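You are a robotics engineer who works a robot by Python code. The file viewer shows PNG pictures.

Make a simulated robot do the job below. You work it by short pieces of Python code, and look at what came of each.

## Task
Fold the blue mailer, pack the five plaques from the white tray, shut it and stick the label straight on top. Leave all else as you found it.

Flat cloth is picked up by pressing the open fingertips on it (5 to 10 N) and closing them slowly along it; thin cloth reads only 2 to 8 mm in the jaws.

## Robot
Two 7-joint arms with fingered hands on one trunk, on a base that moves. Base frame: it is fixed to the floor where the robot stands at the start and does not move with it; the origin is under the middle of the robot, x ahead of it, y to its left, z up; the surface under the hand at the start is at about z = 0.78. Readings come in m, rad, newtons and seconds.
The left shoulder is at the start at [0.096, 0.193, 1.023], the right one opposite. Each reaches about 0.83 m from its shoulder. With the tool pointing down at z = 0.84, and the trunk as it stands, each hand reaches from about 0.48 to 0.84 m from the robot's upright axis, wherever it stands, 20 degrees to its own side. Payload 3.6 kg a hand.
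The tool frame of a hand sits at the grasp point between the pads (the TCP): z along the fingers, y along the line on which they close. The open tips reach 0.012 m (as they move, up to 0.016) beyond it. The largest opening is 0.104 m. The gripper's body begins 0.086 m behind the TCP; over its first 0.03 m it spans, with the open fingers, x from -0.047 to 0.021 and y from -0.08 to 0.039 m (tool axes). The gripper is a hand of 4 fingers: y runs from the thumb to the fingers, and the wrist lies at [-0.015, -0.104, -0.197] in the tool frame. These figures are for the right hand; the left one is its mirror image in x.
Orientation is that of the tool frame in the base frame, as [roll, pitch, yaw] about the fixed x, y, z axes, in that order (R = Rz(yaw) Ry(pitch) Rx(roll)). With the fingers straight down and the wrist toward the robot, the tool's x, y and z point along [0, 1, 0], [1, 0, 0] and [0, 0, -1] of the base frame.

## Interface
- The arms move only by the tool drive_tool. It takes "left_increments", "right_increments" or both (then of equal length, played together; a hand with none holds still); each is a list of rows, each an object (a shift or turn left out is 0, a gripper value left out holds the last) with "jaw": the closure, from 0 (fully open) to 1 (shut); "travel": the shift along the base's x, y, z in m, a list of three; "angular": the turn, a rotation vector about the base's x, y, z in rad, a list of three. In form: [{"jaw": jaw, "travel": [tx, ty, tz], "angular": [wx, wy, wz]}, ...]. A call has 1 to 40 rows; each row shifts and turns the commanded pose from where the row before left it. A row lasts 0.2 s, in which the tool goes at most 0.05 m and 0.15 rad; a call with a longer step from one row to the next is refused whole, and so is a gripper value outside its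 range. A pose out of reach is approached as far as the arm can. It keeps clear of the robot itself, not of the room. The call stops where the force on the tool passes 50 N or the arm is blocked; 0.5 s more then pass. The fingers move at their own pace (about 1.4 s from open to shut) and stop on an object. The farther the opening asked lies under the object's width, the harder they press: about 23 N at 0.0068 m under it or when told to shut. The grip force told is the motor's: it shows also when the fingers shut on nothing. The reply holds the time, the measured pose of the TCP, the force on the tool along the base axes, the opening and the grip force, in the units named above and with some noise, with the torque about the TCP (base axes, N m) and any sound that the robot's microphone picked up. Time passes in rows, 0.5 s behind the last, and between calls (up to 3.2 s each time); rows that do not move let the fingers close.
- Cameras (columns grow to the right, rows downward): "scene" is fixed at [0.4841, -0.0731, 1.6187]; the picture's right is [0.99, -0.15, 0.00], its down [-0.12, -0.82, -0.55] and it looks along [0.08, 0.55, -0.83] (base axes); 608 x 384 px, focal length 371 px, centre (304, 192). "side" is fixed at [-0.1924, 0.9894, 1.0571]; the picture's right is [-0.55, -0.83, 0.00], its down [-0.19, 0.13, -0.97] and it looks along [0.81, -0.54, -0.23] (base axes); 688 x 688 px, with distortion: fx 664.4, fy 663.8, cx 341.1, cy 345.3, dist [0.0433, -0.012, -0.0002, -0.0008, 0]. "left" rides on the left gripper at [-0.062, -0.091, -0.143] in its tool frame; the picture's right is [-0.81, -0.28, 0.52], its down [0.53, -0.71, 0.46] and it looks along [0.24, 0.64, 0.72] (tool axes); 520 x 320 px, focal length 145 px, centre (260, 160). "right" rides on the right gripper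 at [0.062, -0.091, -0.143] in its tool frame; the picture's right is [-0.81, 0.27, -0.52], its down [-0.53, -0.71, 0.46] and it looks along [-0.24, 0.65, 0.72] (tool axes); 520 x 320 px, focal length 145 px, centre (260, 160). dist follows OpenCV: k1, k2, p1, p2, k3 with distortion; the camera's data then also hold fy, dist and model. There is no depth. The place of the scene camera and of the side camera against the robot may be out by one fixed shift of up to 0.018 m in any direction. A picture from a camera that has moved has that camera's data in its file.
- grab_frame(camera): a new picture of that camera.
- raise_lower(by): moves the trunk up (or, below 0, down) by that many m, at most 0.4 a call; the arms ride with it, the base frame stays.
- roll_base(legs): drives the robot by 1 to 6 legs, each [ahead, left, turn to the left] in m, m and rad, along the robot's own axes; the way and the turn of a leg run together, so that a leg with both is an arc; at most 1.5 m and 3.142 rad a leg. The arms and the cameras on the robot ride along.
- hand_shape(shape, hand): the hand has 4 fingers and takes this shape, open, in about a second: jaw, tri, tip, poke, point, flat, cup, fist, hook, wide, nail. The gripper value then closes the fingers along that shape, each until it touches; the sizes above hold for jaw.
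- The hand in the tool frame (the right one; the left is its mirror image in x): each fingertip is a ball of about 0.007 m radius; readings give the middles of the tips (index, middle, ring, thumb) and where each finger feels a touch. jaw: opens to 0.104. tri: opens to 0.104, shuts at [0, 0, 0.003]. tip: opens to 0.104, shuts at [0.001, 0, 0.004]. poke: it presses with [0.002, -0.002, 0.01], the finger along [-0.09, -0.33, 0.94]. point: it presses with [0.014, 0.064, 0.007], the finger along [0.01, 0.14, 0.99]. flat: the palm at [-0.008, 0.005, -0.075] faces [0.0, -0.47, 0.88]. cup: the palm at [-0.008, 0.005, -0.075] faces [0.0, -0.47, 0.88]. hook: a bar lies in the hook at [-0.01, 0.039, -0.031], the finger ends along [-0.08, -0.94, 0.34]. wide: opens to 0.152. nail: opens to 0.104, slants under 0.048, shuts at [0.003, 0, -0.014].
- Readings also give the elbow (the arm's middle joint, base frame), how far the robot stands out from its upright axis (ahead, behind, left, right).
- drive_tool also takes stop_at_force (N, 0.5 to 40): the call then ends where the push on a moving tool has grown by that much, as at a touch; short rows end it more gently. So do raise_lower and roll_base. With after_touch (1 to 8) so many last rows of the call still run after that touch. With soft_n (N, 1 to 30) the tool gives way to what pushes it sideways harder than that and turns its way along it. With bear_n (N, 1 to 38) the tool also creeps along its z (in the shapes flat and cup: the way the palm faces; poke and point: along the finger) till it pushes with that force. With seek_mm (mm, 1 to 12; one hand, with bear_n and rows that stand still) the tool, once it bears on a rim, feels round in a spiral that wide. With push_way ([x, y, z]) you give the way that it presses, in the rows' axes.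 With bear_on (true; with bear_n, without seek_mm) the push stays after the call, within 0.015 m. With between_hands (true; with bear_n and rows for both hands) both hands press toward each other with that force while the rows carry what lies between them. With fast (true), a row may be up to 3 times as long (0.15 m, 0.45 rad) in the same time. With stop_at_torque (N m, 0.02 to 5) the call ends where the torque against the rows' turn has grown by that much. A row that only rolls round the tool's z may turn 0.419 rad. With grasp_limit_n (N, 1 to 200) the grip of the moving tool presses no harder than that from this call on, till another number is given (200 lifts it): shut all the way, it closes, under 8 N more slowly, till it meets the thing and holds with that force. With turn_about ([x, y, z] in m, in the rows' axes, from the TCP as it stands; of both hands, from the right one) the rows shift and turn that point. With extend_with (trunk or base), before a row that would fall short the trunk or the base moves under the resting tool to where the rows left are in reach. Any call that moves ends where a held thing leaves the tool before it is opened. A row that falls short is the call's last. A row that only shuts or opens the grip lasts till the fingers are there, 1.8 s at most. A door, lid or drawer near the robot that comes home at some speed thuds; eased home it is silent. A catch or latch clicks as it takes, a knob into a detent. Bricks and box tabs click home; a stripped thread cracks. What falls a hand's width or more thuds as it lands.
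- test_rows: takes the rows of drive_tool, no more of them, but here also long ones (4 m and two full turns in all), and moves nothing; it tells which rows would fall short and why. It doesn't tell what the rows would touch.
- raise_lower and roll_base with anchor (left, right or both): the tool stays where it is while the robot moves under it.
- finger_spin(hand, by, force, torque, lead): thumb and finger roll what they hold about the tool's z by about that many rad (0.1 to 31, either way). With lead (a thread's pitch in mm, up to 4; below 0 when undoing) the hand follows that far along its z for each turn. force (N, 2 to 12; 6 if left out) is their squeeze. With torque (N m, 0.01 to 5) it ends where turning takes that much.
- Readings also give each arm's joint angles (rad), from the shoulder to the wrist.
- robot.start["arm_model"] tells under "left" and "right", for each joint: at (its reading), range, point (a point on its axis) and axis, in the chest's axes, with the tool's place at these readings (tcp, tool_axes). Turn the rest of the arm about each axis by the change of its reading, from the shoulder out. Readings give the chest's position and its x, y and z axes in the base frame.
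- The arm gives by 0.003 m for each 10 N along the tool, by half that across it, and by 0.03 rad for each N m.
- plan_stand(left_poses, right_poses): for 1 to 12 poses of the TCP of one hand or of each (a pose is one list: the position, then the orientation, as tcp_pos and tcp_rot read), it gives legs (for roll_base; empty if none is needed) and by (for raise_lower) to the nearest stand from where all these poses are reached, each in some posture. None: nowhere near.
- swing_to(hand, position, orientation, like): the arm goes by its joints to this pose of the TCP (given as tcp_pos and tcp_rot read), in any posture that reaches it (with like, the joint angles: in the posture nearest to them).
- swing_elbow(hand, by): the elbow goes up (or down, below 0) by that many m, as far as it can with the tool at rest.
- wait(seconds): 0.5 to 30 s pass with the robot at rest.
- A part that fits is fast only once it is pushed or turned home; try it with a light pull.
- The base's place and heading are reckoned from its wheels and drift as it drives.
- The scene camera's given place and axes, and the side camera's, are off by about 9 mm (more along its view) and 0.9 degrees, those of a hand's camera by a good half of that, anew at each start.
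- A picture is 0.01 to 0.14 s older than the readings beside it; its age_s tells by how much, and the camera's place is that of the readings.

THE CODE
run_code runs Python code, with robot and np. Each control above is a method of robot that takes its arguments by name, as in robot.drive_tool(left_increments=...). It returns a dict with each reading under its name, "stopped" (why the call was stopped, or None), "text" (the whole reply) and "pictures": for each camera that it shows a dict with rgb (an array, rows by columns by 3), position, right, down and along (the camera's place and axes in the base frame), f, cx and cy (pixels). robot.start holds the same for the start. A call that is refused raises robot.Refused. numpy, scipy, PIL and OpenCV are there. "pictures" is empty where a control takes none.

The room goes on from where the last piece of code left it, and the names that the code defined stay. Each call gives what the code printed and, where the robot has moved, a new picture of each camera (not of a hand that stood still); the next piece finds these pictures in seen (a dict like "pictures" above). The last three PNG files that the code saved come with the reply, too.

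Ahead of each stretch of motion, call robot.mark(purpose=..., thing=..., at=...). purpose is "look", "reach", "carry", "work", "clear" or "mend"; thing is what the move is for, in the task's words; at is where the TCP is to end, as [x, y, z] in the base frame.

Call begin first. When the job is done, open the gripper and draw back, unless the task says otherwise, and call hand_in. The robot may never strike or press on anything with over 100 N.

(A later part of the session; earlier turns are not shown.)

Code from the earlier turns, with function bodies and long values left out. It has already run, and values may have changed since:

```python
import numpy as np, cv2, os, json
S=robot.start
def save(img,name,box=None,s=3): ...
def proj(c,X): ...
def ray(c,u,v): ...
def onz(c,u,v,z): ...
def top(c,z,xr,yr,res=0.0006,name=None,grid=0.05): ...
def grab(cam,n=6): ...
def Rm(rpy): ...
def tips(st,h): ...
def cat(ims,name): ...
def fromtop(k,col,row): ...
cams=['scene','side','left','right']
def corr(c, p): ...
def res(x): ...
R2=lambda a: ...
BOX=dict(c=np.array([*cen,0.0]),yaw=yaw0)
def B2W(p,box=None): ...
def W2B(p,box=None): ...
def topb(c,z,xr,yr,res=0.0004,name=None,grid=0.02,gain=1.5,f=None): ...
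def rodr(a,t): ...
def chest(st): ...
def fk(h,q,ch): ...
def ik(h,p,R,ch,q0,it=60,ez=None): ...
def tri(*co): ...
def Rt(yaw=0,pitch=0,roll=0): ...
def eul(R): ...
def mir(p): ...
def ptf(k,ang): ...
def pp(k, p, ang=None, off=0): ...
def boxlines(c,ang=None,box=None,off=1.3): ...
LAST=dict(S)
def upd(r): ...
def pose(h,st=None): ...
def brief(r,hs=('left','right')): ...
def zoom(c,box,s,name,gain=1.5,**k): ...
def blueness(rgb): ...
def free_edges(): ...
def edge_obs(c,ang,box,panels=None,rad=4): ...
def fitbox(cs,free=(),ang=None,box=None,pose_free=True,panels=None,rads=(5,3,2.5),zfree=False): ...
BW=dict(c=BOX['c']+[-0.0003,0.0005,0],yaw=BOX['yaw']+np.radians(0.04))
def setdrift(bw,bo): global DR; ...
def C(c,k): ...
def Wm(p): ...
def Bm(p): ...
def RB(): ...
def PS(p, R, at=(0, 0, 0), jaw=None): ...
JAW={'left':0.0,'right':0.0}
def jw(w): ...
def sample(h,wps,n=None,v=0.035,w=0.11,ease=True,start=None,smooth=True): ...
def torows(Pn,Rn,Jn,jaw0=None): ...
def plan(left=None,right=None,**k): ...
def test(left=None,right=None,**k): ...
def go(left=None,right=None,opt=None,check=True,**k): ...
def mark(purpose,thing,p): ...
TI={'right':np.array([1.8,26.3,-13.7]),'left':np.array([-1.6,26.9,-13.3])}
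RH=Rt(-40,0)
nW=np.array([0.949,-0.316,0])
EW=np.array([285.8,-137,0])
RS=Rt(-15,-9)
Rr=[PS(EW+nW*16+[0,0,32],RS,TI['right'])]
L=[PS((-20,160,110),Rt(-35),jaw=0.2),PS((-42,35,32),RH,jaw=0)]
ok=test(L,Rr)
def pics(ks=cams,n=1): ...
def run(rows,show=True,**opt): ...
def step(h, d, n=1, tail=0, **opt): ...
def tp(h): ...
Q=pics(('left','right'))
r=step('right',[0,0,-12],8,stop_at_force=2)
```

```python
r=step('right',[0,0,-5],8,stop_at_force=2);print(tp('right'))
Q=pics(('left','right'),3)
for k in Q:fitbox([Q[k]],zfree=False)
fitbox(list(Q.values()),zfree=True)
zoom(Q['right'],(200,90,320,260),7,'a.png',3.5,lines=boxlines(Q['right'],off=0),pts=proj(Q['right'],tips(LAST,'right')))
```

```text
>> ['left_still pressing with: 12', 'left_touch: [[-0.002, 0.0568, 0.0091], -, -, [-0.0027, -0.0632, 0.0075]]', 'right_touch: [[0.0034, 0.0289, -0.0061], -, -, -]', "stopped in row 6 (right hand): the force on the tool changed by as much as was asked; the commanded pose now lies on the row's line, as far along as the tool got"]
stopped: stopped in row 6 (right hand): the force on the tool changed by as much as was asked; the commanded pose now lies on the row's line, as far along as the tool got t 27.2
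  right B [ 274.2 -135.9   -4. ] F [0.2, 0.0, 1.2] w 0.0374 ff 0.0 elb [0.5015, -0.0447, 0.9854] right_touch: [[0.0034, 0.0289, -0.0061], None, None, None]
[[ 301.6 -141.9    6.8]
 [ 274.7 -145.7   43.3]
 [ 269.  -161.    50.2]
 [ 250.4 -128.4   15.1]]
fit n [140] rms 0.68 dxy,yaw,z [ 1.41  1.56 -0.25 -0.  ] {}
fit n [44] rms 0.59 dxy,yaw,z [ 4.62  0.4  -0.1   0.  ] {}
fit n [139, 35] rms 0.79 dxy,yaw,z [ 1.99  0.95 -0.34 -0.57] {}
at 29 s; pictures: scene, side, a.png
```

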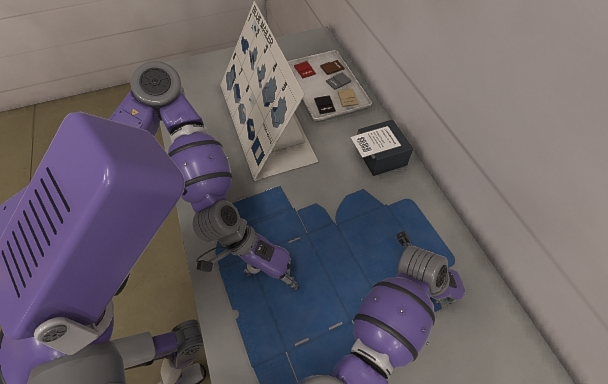

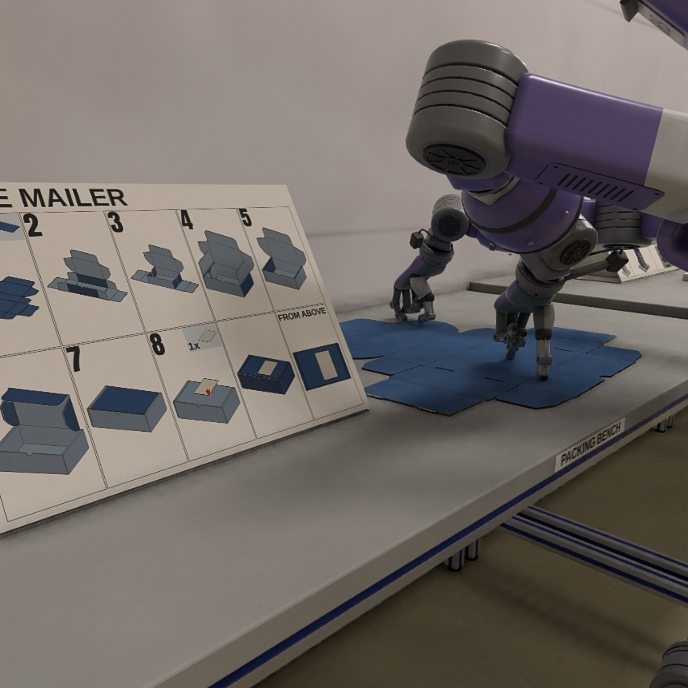

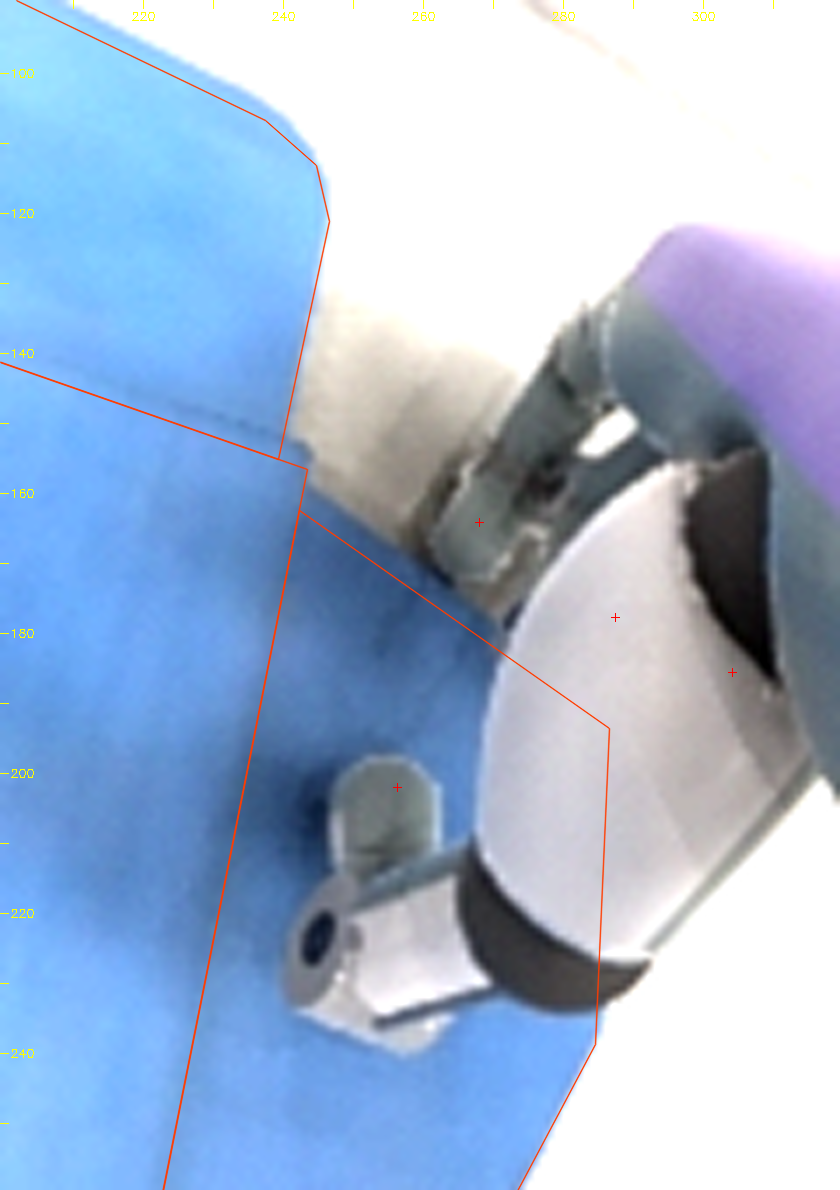

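```python
ZT=0.780
BOX['c']=BOX['c']+RB()@np.array([0.0018,0.001,0]);setdrift(BW,BOX)
mark('work','blue mailer lid',PS(EW+nW*4+[0,0,8],RS,TI['right']))
print(tp('right')[0])
try:
    r=step('right',-nW*12,12,stop_at_force=3.5,bear_n=2,push_way=[0,0,-1])
except robot.Refused as e:
    print(e); r=step('right',-nW*12+[0,0,-0.4],12,stop_at_force=3.5)
print(tp('right'), r['right_moment'])
Q=pics(('left','right','side'),3)
cat([zoom(Q['right'],(220,120,300,220),9,None,3,pts=proj(Q['right'],tips(LAST,'right'))),zoom(Q['side'],(380,280,450,340),12,None,1.8)],'a.png')
```

```text
[ 299.8 -142.9    8.3]
  >> ['left_still pressing with: 12', 'left_touch: [[-0.0025, 0.0572, 0.0093], -, -, [-0.0015, -0.0628, 0.0078]]', 'right_touch: [[0.0007, 0.0218, -0.0081], -, -, -]', "stopped in row 7 (right hand): the force on the tool changed by as much as was asked; the commanded pose now lies on the row's line, as far along as the tool got"]
stopped: stopped in row 7 (right hand): the force on the tool changed by as much as was asked; the commanded pose now lies on the row's line, as far along as the tool got t 31.6
  right B [ 268.4 -134.4   -1.6] F [2.0, 0.4, 0.3] w 0.0395 ff 0.1 elb [0.5066, -0.0466, 0.988] right_touch: [[0.0007, 0.0218, -0.0081], None, None, None]
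[[ 297.2 -140.3    8.3]
 [ 268.9 -144.2   45.7]
 [ 263.2 -159.6   52.6]
 [ 244.6 -126.9   17.5]] [0.0, -0.04, 0.01]
at 35 s; pictures: scene, right, side, a.png
```

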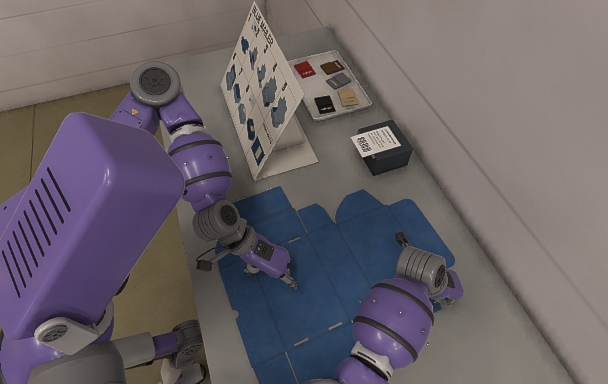

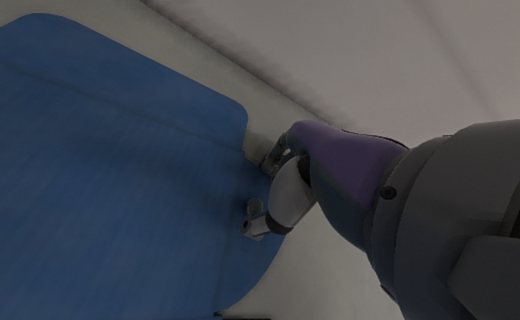

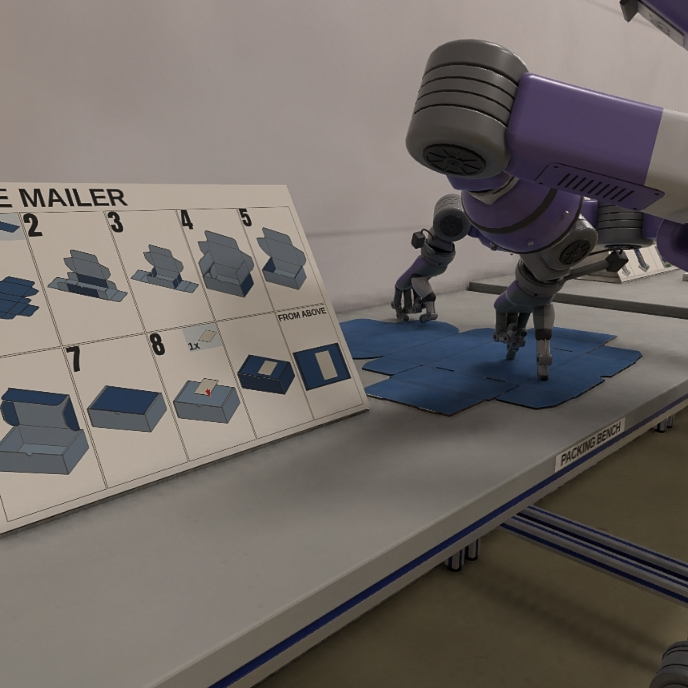

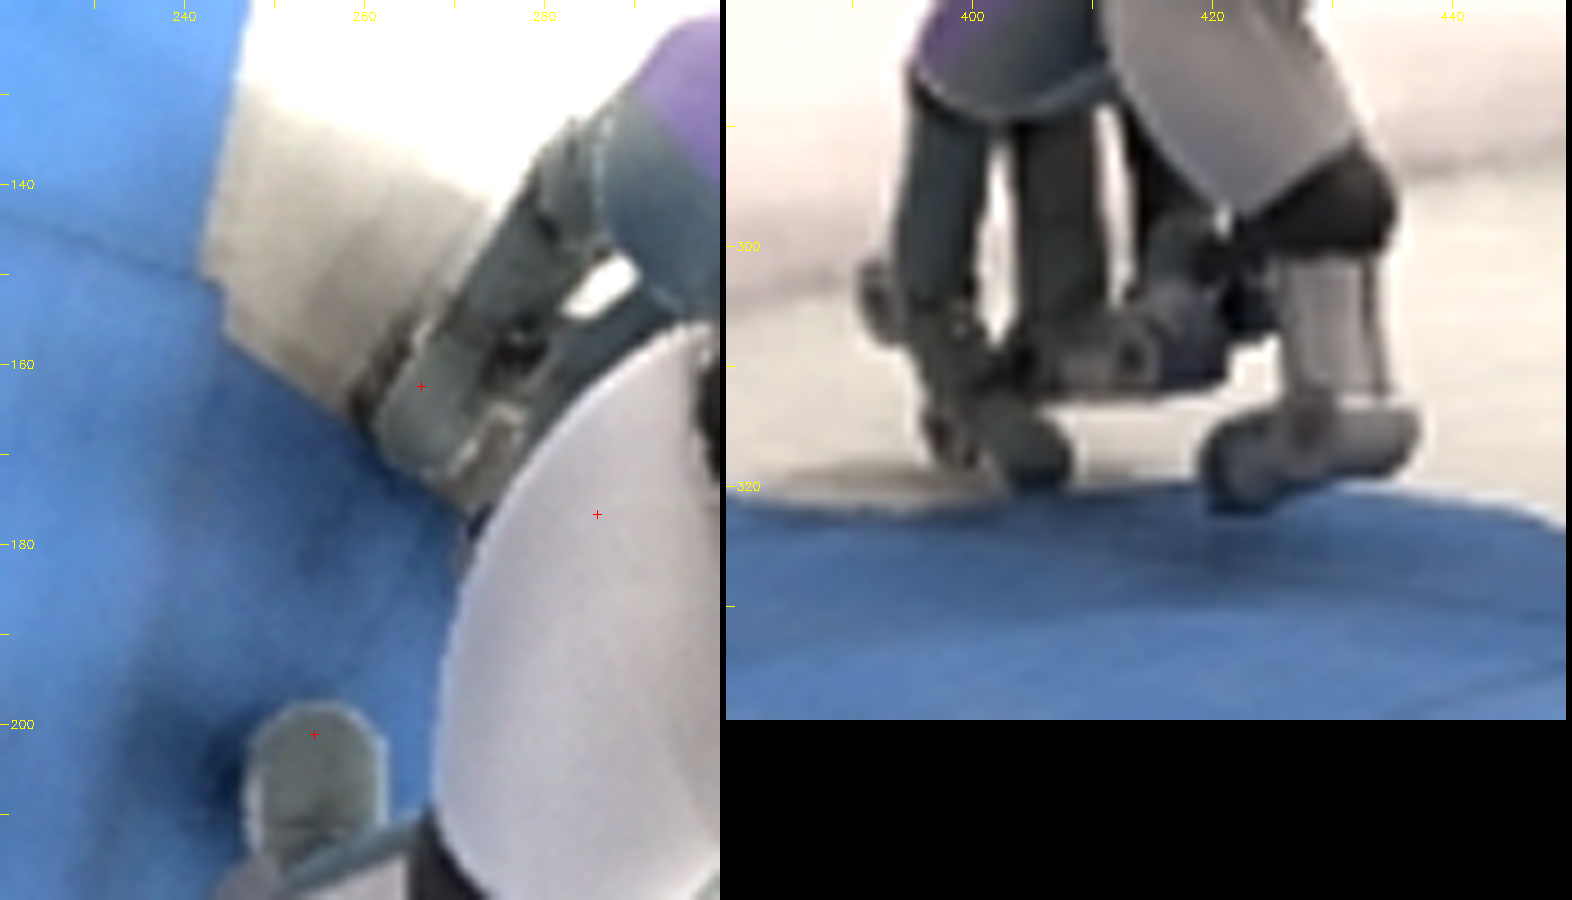

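```python
g=robot.grab_frame(camera='right');print(g.keys(),g['text'])
def rd(t=0.5,hs=('left','right')):
    r=upd(robot.wait(seconds=t));brief(r,hs);print({k:v for k,v in r.items() if 'mean' in k});return r
r=rd(1.0);print(tp('right'),r['right_fingertips'][0])
Q=pics(('right',),2);fitbox([Q['right']])
```

```text
dict_keys(['stopped', 'text', 'taken', 'pictures']) taken
stopped: None t 37.8
  left B [-43.6  33.   11.5] F [-1.2, 0.3, 12.3] w 0.0865 ff 0.2 elb [0.2665, 0.5488, 1.1087] left_touch: [[-0.0034, 0.0575, 0.0091], None, None, [-0.0014, -0.0623, 0.0076]]
  right B [ 268.  -134.6   -2.1] F [3.4, -0.3, -0.3] w 0.0383 ff 0.2 elb [0.5032, -0.0486, 0.9868] right_touch: [[-0.0013, 0.0222, -0.0083], None, None, None]
{'left_mean force': [0.78, -0.25, 12.1], 'right_mean force': [2.82, -0.42, 0.2]}
[[ 295.4 -141.1    7.9]
 [ 268.5 -144.4   45.2]
 [ 262.7 -159.7   52.1]
 [ 244.2 -127.1   17. ]] [0.0009, 0.0264, -0.0141]
fit n [40] rms 0.14 dxy,yaw,z [ 3.52 -0.9  -0.11 -0.  ] {}
at 39 s; pictures: scene, side
```

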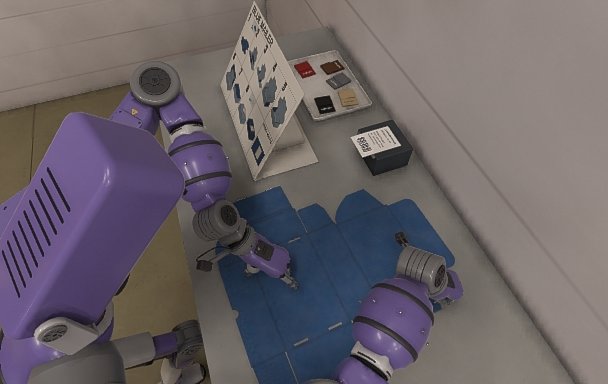

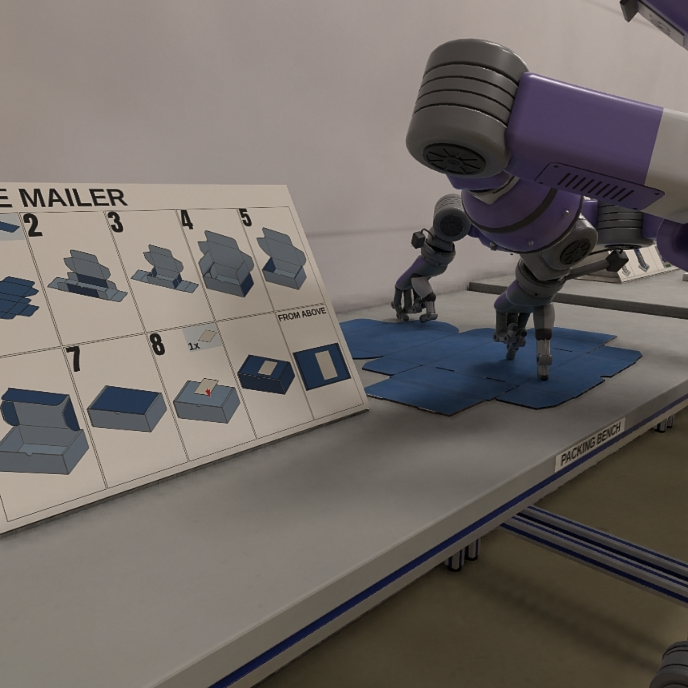

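```python
mark('work','blue mailer lid',PS(EW+[3,0,24],RS,TI['right']))
r=step('right',[-2.0,0.5,16],8,tail=3);print(tp('right')[0])
Q=pics(('left','right','side'),2)
cat([zoom(Q['right'],(220,120,300,220),7,None,3),zoom(Q['side'],(340,280,480,360),7,None,1.8)],'a.png')
```

```text
>> ['left_mean force: [0.35, -0.1, 12.43]', 'left_still pressing with: 12', 'left_touch: [[-0.0022, 0.0549, 0.0103], -, -, [0.0007, -0.0624, 0.0074]]', 'right_mean force: [4.51, -1.18, -0.1]', 'right_touch: [[0.0017, 0.0238, -0.0068], -, -, -]']
stopped: None t 41.5
  right B [ 265.4 -136.    12.9] F [4.9, -0.5, -0.5] w 0.0388 ff 0.0 elb [0.5024, -0.0486, 0.9925] right_touch: [[0.0017, 0.0238, -0.0068], None, None, None]
[ 293.1 -142.9   23.4]
at 44 s; pictures: scene, right, side, a.png
```

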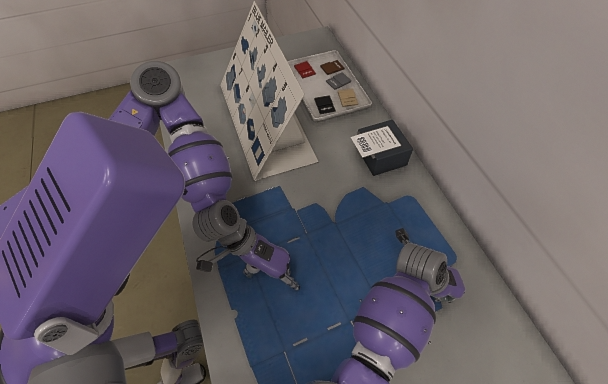

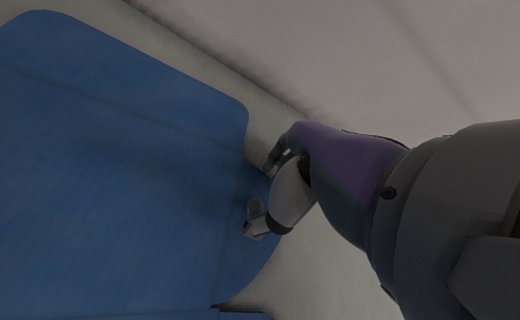

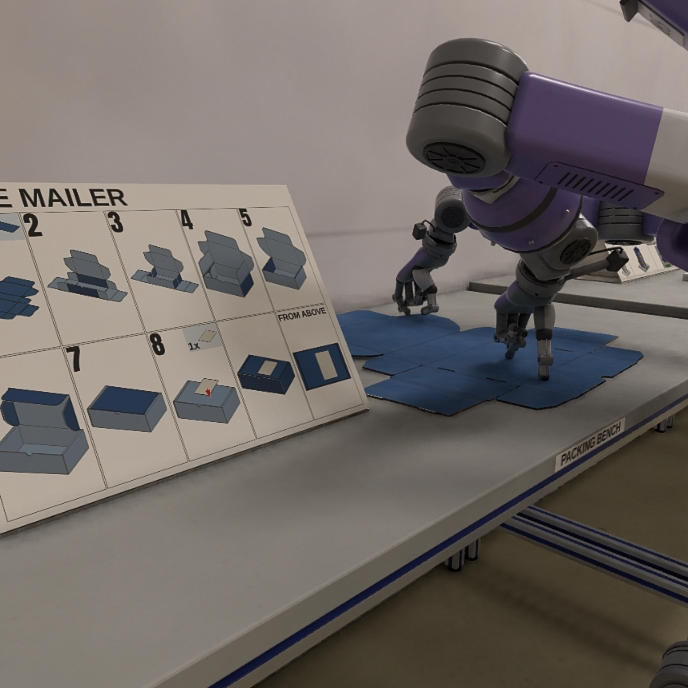

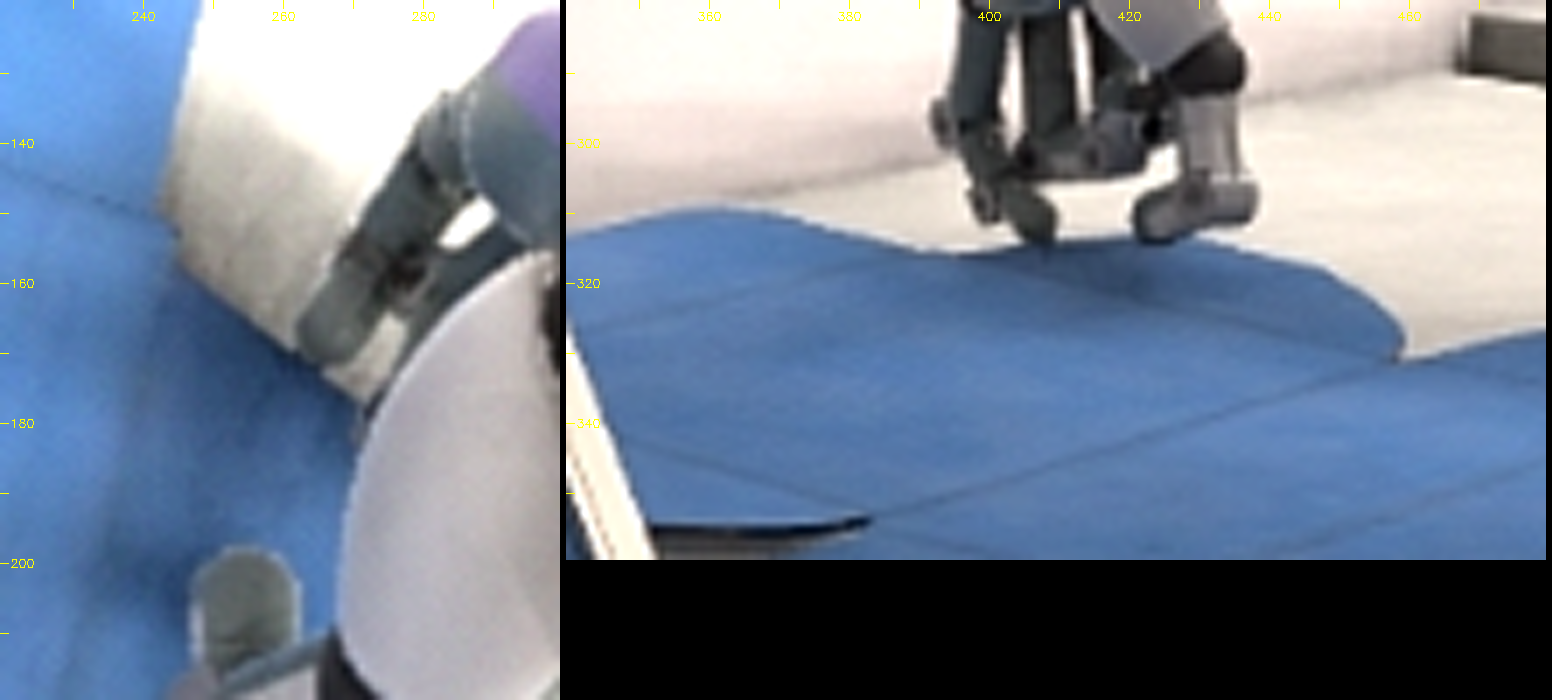

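```python
def arc(h,cx,cz,off,a1,dr=0,n=8,dR=None,axis='Y',dy=0):
    # move the tool so that tool-borne point (TCP+off, box axes) goes round the line X=cx,Z=cz to angle a1
    p,R=pose(h);P0=Bm(p)+off;a0=np.degrees(np.arctan2(P0[2]-cz,P0[0]-cx));r0=np.hypot(P0[2]-cz,P0[0]-cx)
    s=np.linspace(0,1,n+1);a=np.radians(a0+(a1-a0)*s);rr=r0+dr*s
    Pn=np.stack([cx+rr*np.cos(a),P0[1]+dy*s,cz+rr*np.sin(a)],1)-off
    print('arc from %.1f r %.1f'%(a0,r0))
    return {h+'_increments':[dict(travel=(RB()@d/1000).tolist()) for d in np.diff(Pn,axis=0)]}
OFF=RS@TI['right']+[-4.5,1.3,-6.5]
rows=arc('right',76,1.3,OFF,13,dr=2.0,n=8);rows['right_increments']+=[dict(travel=[0,0,0])]*3
mark('work','blue mailer back wall',pose('right')[0]+[0,0,0.033])
r=run(rows);print(tp('right')[0])
Q=pics(cams,2)
a,b=fitbox([Q['side'],Q['scene']],free=('B','lid'),ang=dict(B=8,lid=8),pose_free=False,panels=('eBL','wL','tuck','eBR'),rads=(9,5,3))
cat([zoom(Q['side'],(330,260,540,390),7,None,1.8,lines=boxlines(Q['side'],a))],'a.png')
```

```text
arc from 3.9 r 213.0
  >> ['left_mean force: [0.41, -2.05, 12.11]', 'left_still pressing with: 12', 'left_touch: [[0.0003, 0.058, 0.0066], -, -, [-0.0025, -0.0634, 0.0074]]', 'right_mean force: [-0.12, -0.09, 0.0]']
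stopped: None t 47.1
  right B [ 263.9 -134.3   47.4] F [0.5, 0.1, 0.0] w 0.0375 ff 0.0 elb [0.5063, -0.0559, 1.0119]
[ 291.7 -139.7   56.4]
fit n [49, 73] rms 0.68 dxy,yaw,z [-0. -0.  0.  0.] {'B': np.float64(0.4), 'lid': np.float64(-0.4)}
at 50 s; pictures: scene, right, side, a.png
```

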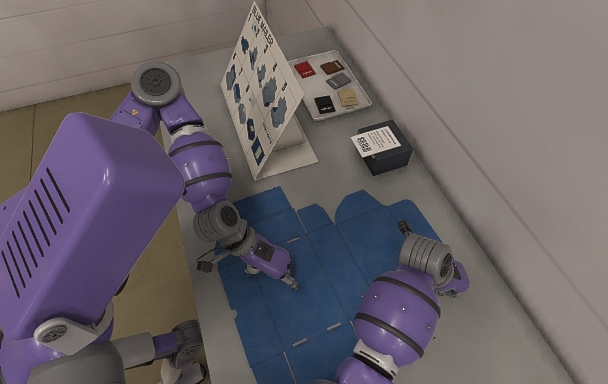

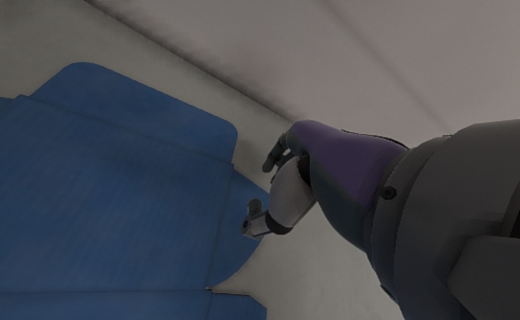

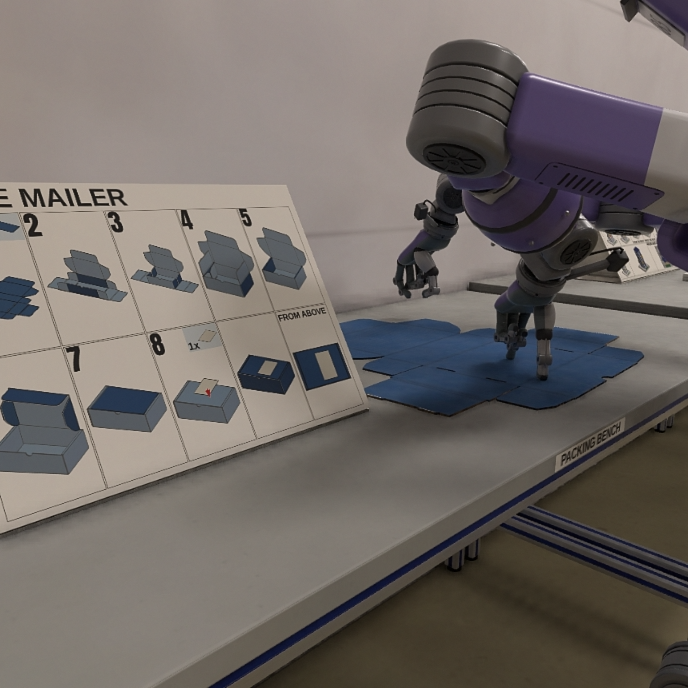

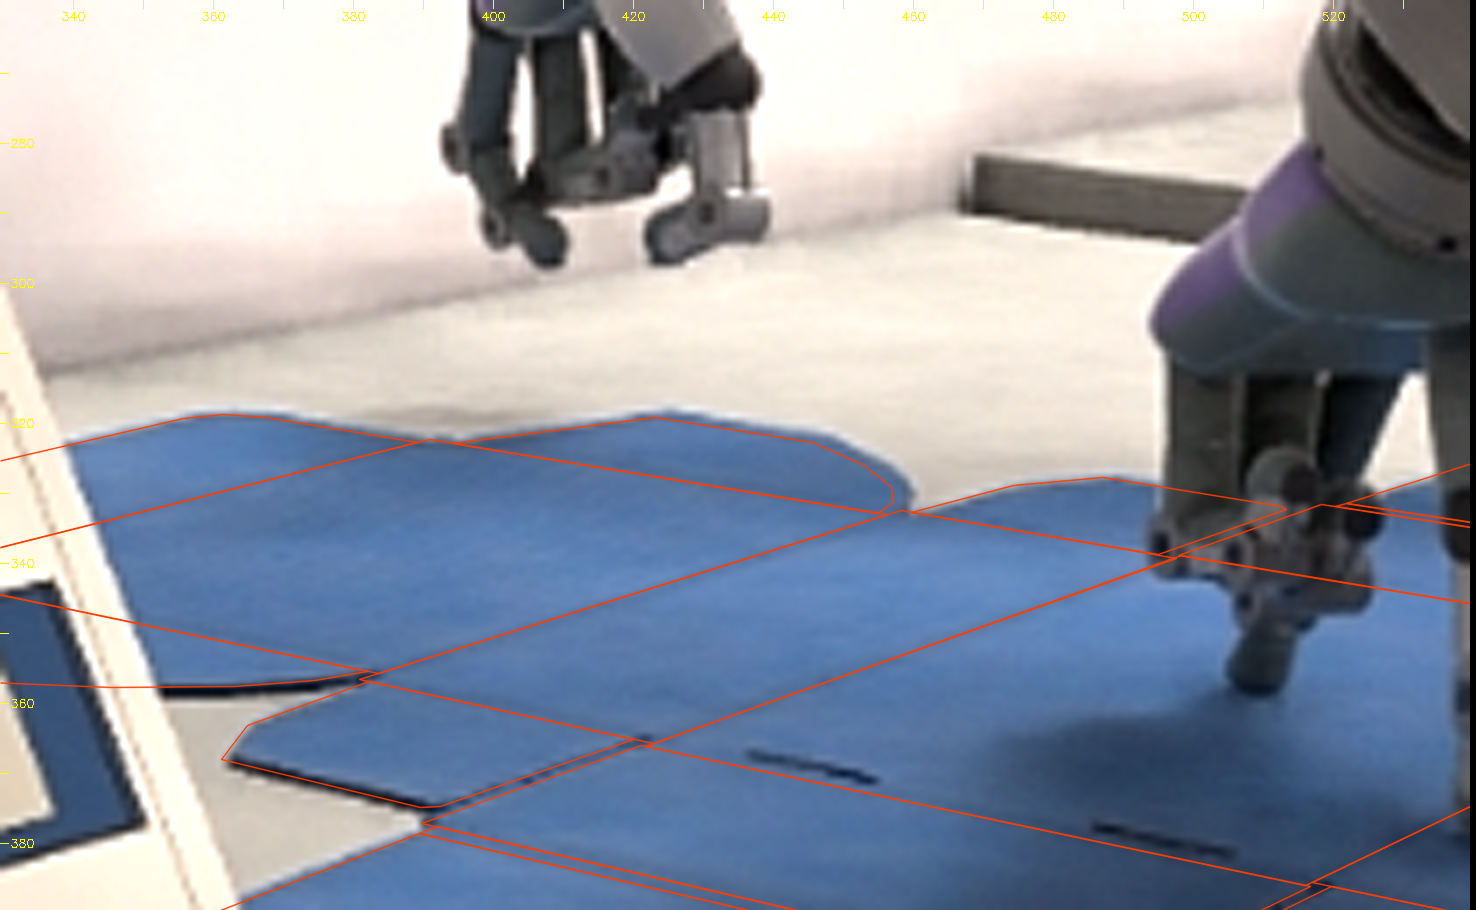

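```python
def tail(rows,n=3):
    for k in rows: rows[k]=rows[k]+[dict(travel=[0,0,0])]*n
    return rows
def FB(r,h): return np.array(r.get(h+'_mean force',r[h+'_force']))@RB()
mark('mend','blue mailer lid',Wm([268,-134.6,-2]))
r=go(None,[PS([275,-136.5,20],RS),PS([275,-136.5,2.5],RS)],v=0.015)
r=step('right',[0,0,-7],9,stop_at_force=2)
r=step('right',-nW*12,12,stop_at_force=3.5,bear_n=2,push_way=[0,0,-1])
mark('work','blue mailer lid',Wm([240,-134.6,80]))
for a1,dr in((12,-1.5),(24,0),(36,0)):
    r=run(tail(arc('right',155,1.3,OFF,a1,dr=dr,n=8),6));F=FB(r,'right');t=np.radians(a1)
    print('radial %.2f tang %.2f'%(F[0]*np.cos(t)+F[2]*np.sin(t),-F[0]*np.sin(t)+F[2]*np.cos(t)))
    if F[0]*np.cos(t)+F[2]*np.sin(t)<1.5:break
Q=pics(cams,2)
a,b=fitbox([Q['side'],Q['scene']],free=('B','lid'),ang=dict(B=0,lid=a1),pose_free=False,panels=('eBL','wL','tuck','eBR'),rads=(9,5,3))
cat([zoom(Q['side'],(330,220,540,390),6,None,1.8,lines=boxlines(Q['side'],a))],'a.png')
```

```text
4 rows: ['every row is in reach']
  >> ['left_still pressing with: 12', 'left_touch: [[-0.0034, 0.0571, 0.009], -, -, [-0.0033, -0.0632, 0.008]]']
stopped: None t 51.8
  right B [ 272.9 -134.2    3.7] F [-0.4, 0.7, -0.7] w 0.0375 ff 0.0 elb [0.5024, -0.0409, 0.9913]
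  >> ['left_still pressing with: 12', 'left_touch: [[-0.0029, 0.0571, 0.009], -, -, [0.0008, -0.062, 0.0084]]', "stopped in row 9 (right hand): the force on the tool changed by as much as was asked; the commanded pose now lies on the row's line, as far along as the tool got"]
stopped: stopped in row 9 (right hand): the force on the tool changed by as much as was asked; the commanded pose now lies on the row's line, as far along as the tool got t 54.5
  right B [ 274.4 -135.3   -2.6] F [0.0, 0.0, 0.3] w 0.0377 ff 0.1 elb [0.5006, -0.0377, 0.9884]
  >> ['left_still pressing with: 12', 'left_touch: [[-0.0042, 0.0569, 0.0087], -, -, [-0.0027, -0.0627, 0.0077]]', 'right_touch: [[0.0039, 0.0263, -0.0078], -, -, -]', "stopped in row 12 (right hand): the force on the tool changed by as much as was asked; the commanded pose now lies on the row's line, as far along as the tool got"]
stopped: stopped in row 12 (right hand): the force on the tool changed by as much as was asked; the commanded pose now lies on the row's line, as far along as the tool got t 57.4
  right B [ 266.3 -132.4   -3.4] F [0.8, -0.2, 1.2] w 0.0373 ff 0.1 elb [0.505, -0.0478, 0.9861] right_touch: [[0.0039, 0.0263, -0.0078], None, None, None]
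arc from -0.8 r 134.4
  >> ['left_mean force: [1.9, -0.46, 11.78]', 'left_still pressing with: 12', 'left_touch: [[-0.0033, 0.0561, 0.0101], -, -, [-0.0023, -0.0621, 0.0082]]', 'right_mean force: [0.06, 0.16, 0.11]']
stopped: None t 60.5
  right B [ 262.9 -132.4   26.5] F [0.3, -0.3, 0.5] w 0.038 ff 0.0 elb [0.5045, -0.053, 1.0038]
radial 0.12 tang 0.09
fit n [48, 77] rms 0.68 dxy,yaw,z [-0. -0.  0.  0.] {'B': np.float64(0.4), 'lid': np.float64(-0.4)}
at 63 s; pictures: scene, right, side, a.png
```

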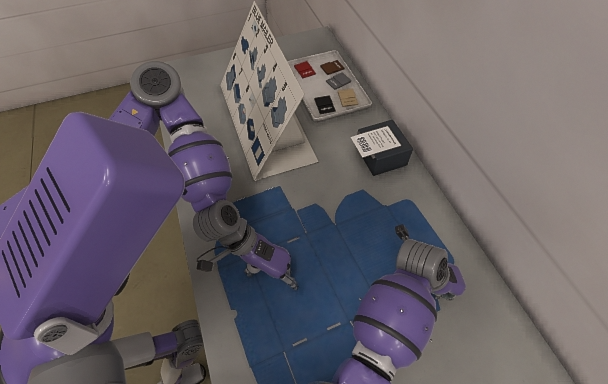

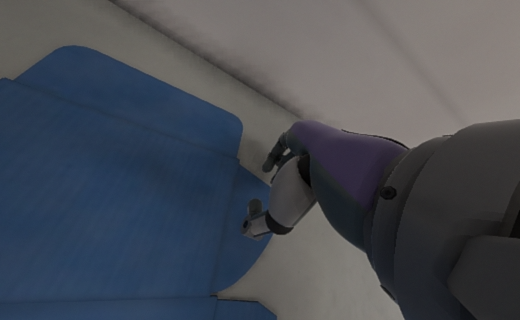

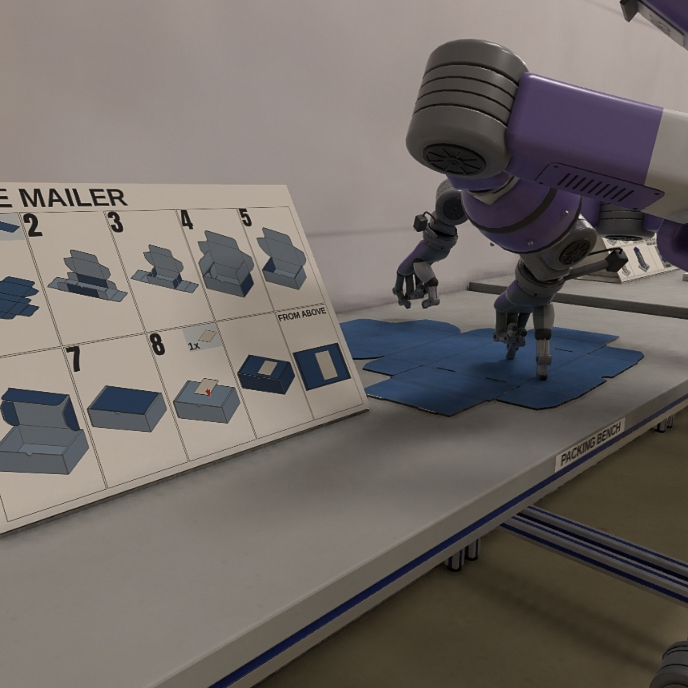

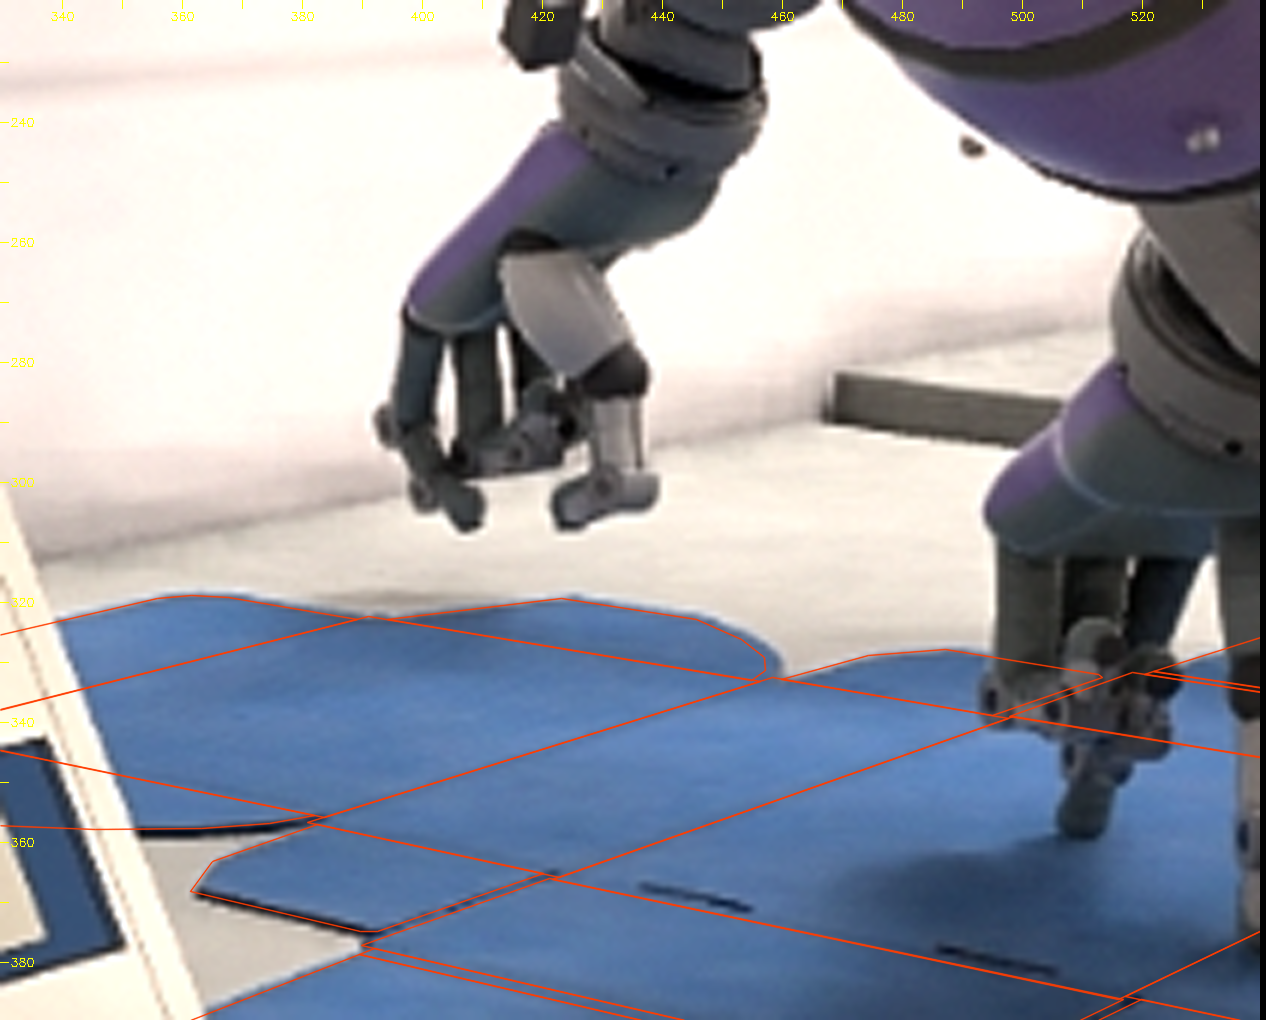

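```python
for k in('left','right','scene'):fitbox([Q[k]])
def slide_in(h,dirv,d0,fmin=4.0,stepmm=1.5,maxn=6,down=2):
    dirv=np.array(dirv,float);d=d0
    for i in range(maxn):
        r=step(h,dirv*d,max(2,int(d/1.5)),tail=4,bear_n=down,push_way=[0,0,-1],show=False)
        F=FB(r,h);f=-F@dirv;print('   slide',Bm(pose(h)[0]).round(1),F.round(2),'w',r[h+'_gripper_width'],r.get(h+'_touch'))
        if f>=fmin:return True
        d=float(np.clip((fmin+0.5-f)*0.7,1,3))
    return False
mark('mend','blue mailer lid',Wm([265,-134,-2]))
r=go(None,[PS([271,-135,18],RS),PS([273,-136,1.5],RS)],v=0.012)
r=step('right',[0,0,-3],3,tail=5,bear_n=2,push_way=[0,0,-1])
ok=slide_in('right',-nW,7);print(ok)
```

```text
fit n [145] rms 0.50 dxy,yaw,z [-3.11 -1.14 -0.54 -0.  ] {}
fit n [49] rms 0.46 dxy,yaw,z [ 0.28  4.37 -0.6   0.  ] {}
fit n [155] rms 0.35 dxy,yaw,z [-3.43  2.11 -0.51  0.  ] {}
3 rows: ['every row is in reach']
  >> ['left_still pressing with: 12', 'left_touch: [[-0.0029, 0.0568, 0.0098], -, -, [-0.0023, -0.062, 0.0085]]']
stopped: None t 64.8
  right B [ 271.9 -137.8    1.5] F [-0.1, 0.4, -0.3] w 0.038 ff 0.0 elb [0.5026, -0.0429, 0.991]
  >> ['left_mean force: [2.17, -0.33, 11.95]', 'left_still pressing with: 12', 'left_touch: [[-0.0024, 0.0579, 0.0102], -, -, [-0.0027, -0.0619, 0.0079]]', 'right_mean force: [0.32, -0.31, 2.44]', 'right_touch: [[0.0039, 0.03, -0.0067], -, -, -]']
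stopped: None t 67.0
  right B [ 272.6 -136.5   -3.6] F [0.7, -0.5, 2.6] w 0.0378 ff 0.0 elb [0.5028, -0.0415, 0.9881] right_touch: [[0.0039, 0.03, -0.0067], None, None, None]
  >> ['left_mean force: [2.41, -0.57, 11.96]', 'left_still pressing with: 12', 'left_touch: [[-0.0027, 0.0569, 0.0097], -, -, [-0.0026, -0.0624, 0.0089]]', 'right_mean force: [0.81, 0.75, 2.14]', 'right_touch: [[0.0027, 0.0268, -0.0081], -, -, -]']
   slide [ 266.7 -135.9   -2.7] [0.98 0.51 2.14] w 0.0377 [[0.0027, 0.0268, -0.0081], None, None, None]
  >> ['left_mean force: [1.37, -0.35, 12.48]', 'left_still pressing with: 12', 'left_touch: [[-0.0035, 0.057, 0.0101], -, -, [-0.0022, -0.0614, 0.0078]]', 'right_mean force: [3.49, 0.92, 2.76]', 'right_touch: [[0.0021, 0.0234, -0.0086], -, -, -]']
   slide [ 264.6 -135.5   -2.9] [ 3.61 -0.05  2.76] w 0.0398 [[0.0021, 0.0234, -0.0086], None, None, None]
  >> ['left_mean force: [0.25, -0.41, 12.39]', 'left_still pressing with: 12', 'left_touch: [[-0.0032, 0.0559, 0.0098], -, -, [-0.0024, -0.0615, 0.0086]]', 'right_mean force: [5.68, -0.12, 1.92]', 'right_touch: [[-0.0001, 0.0224, -0.0082], -, -, -]']
   slide [ 262.2 -135.4   -3.1] [ 5.44 -1.64  1.92] w 0.0384 [[-0.0001, 0.0224, -0.0082], None, None, None]
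True
at 73 s; pictures: scene, right, side
```

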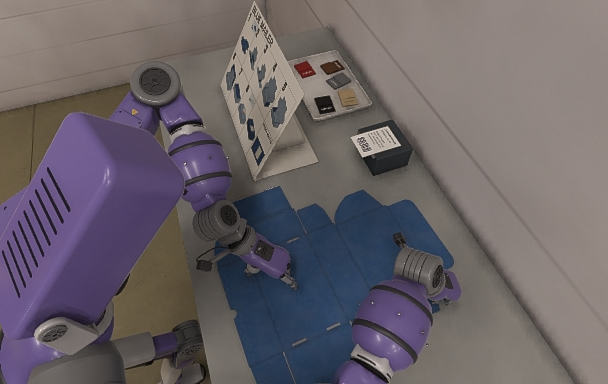

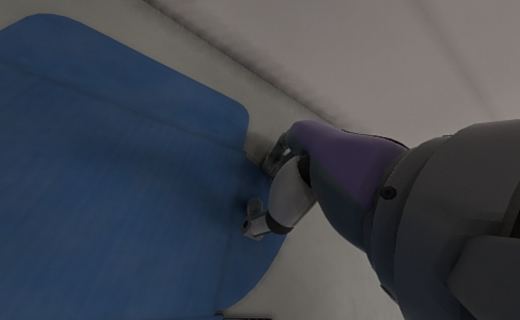

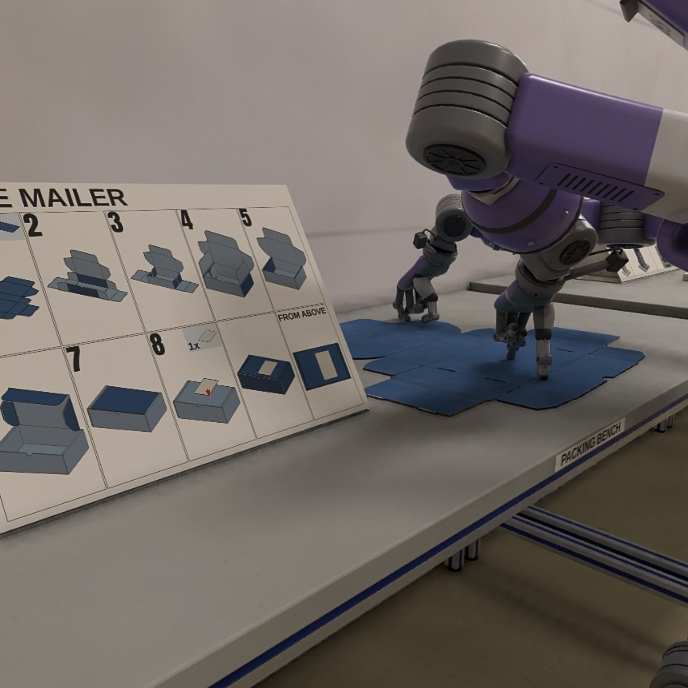

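```python
a,b=fitbox([C(seen[k],k) for k in('scene','right')]);BOX.update(b)
def rad(a): t=np.radians(a);return np.array([np.cos(t),0,np.sin(t)])
a0=0
for a1 in(12,24,36,47):
    r=run(tail(arc('right',155,1.3,OFF,a1,dr=0,n=8),4),bear_n=3.5,push_way=(RB()@-rad((a0+a1)/2+3)).tolist());F=FB(r,'right');t=np.radians(a1);a0=a1
    print('radial %.2f tang %.2f'%(F[0]*np.cos(t)+F[2]*np.sin(t),-F[0]*np.sin(t)+F[2]*np.cos(t)))
    if F[0]*np.cos(t)+F[2]*np.sin(t)<1.5:break
Q=pics(cams,2)
a,b=fitbox([Q['side'],Q['scene']],free=('B','lid'),ang=dict(B=0,lid=a1),pose_free=False,panels=('eBL','wL','tuck','eBR'),rads=(9,5,3))
cat([zoom(Q['side'],(330,180,540,390),5,None,1.8,lines=boxlines(Q['side'],a))],'a.png')
```

```text
fit n [166, 34] rms 0.76 dxy,yaw,z [-3.01  1.64 -0.49  0.  ] {}
arc from -0.6 r 134.0
  >> ['left_mean force: [-0.92, -0.43, 12.73]', 'left_still pressing with: 12', 'left_touch: [[-0.0026, 0.0553, 0.0103], -, -, [0.0002, -0.0611, 0.0082]]', 'right_mean force: [5.31, -0.92, 0.1]', 'right_touch: [[0.0036, 0.0235, -0.0064], -, -, -]']
stopped: None t 77.3
  right B [ 263.5 -135.9   24.9] F [4.6, -0.6, 0.5] w 0.0375 ff 0.1 elb [0.5049, -0.0581, 1.0001] right_touch: [[0.0036, 0.0235, -0.0064], None, None, None]
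radial 4.80 tang -0.92
arc from 11.4 r 134.2
  >> ['left_mean force: [-0.16, -0.6, 11.24]', 'left_still pressing with: 12', 'left_touch: [[-0.0026, 0.0547, 0.0096], -, -, [0.001, -0.0622, 0.0078]]', 'right_mean force: [-0.16, 0.12, 0.09]']
stopped: None t 80.4
  right B [ 246.1 -135.2   51.2] F [0.6, 0.2, 0.8] w 0.0375 ff 0.1 elb [0.5052, -0.0761, 1.0119]
radial -0.08 tang 0.13
fit n [49, 79] rms 0.78 dxy,yaw,z [-0. -0.  0.  0.] {'B': np.float64(0.4), 'lid': np.float64(-0.6)}
at 83 s; pictures: scene, right, side, a.png
```

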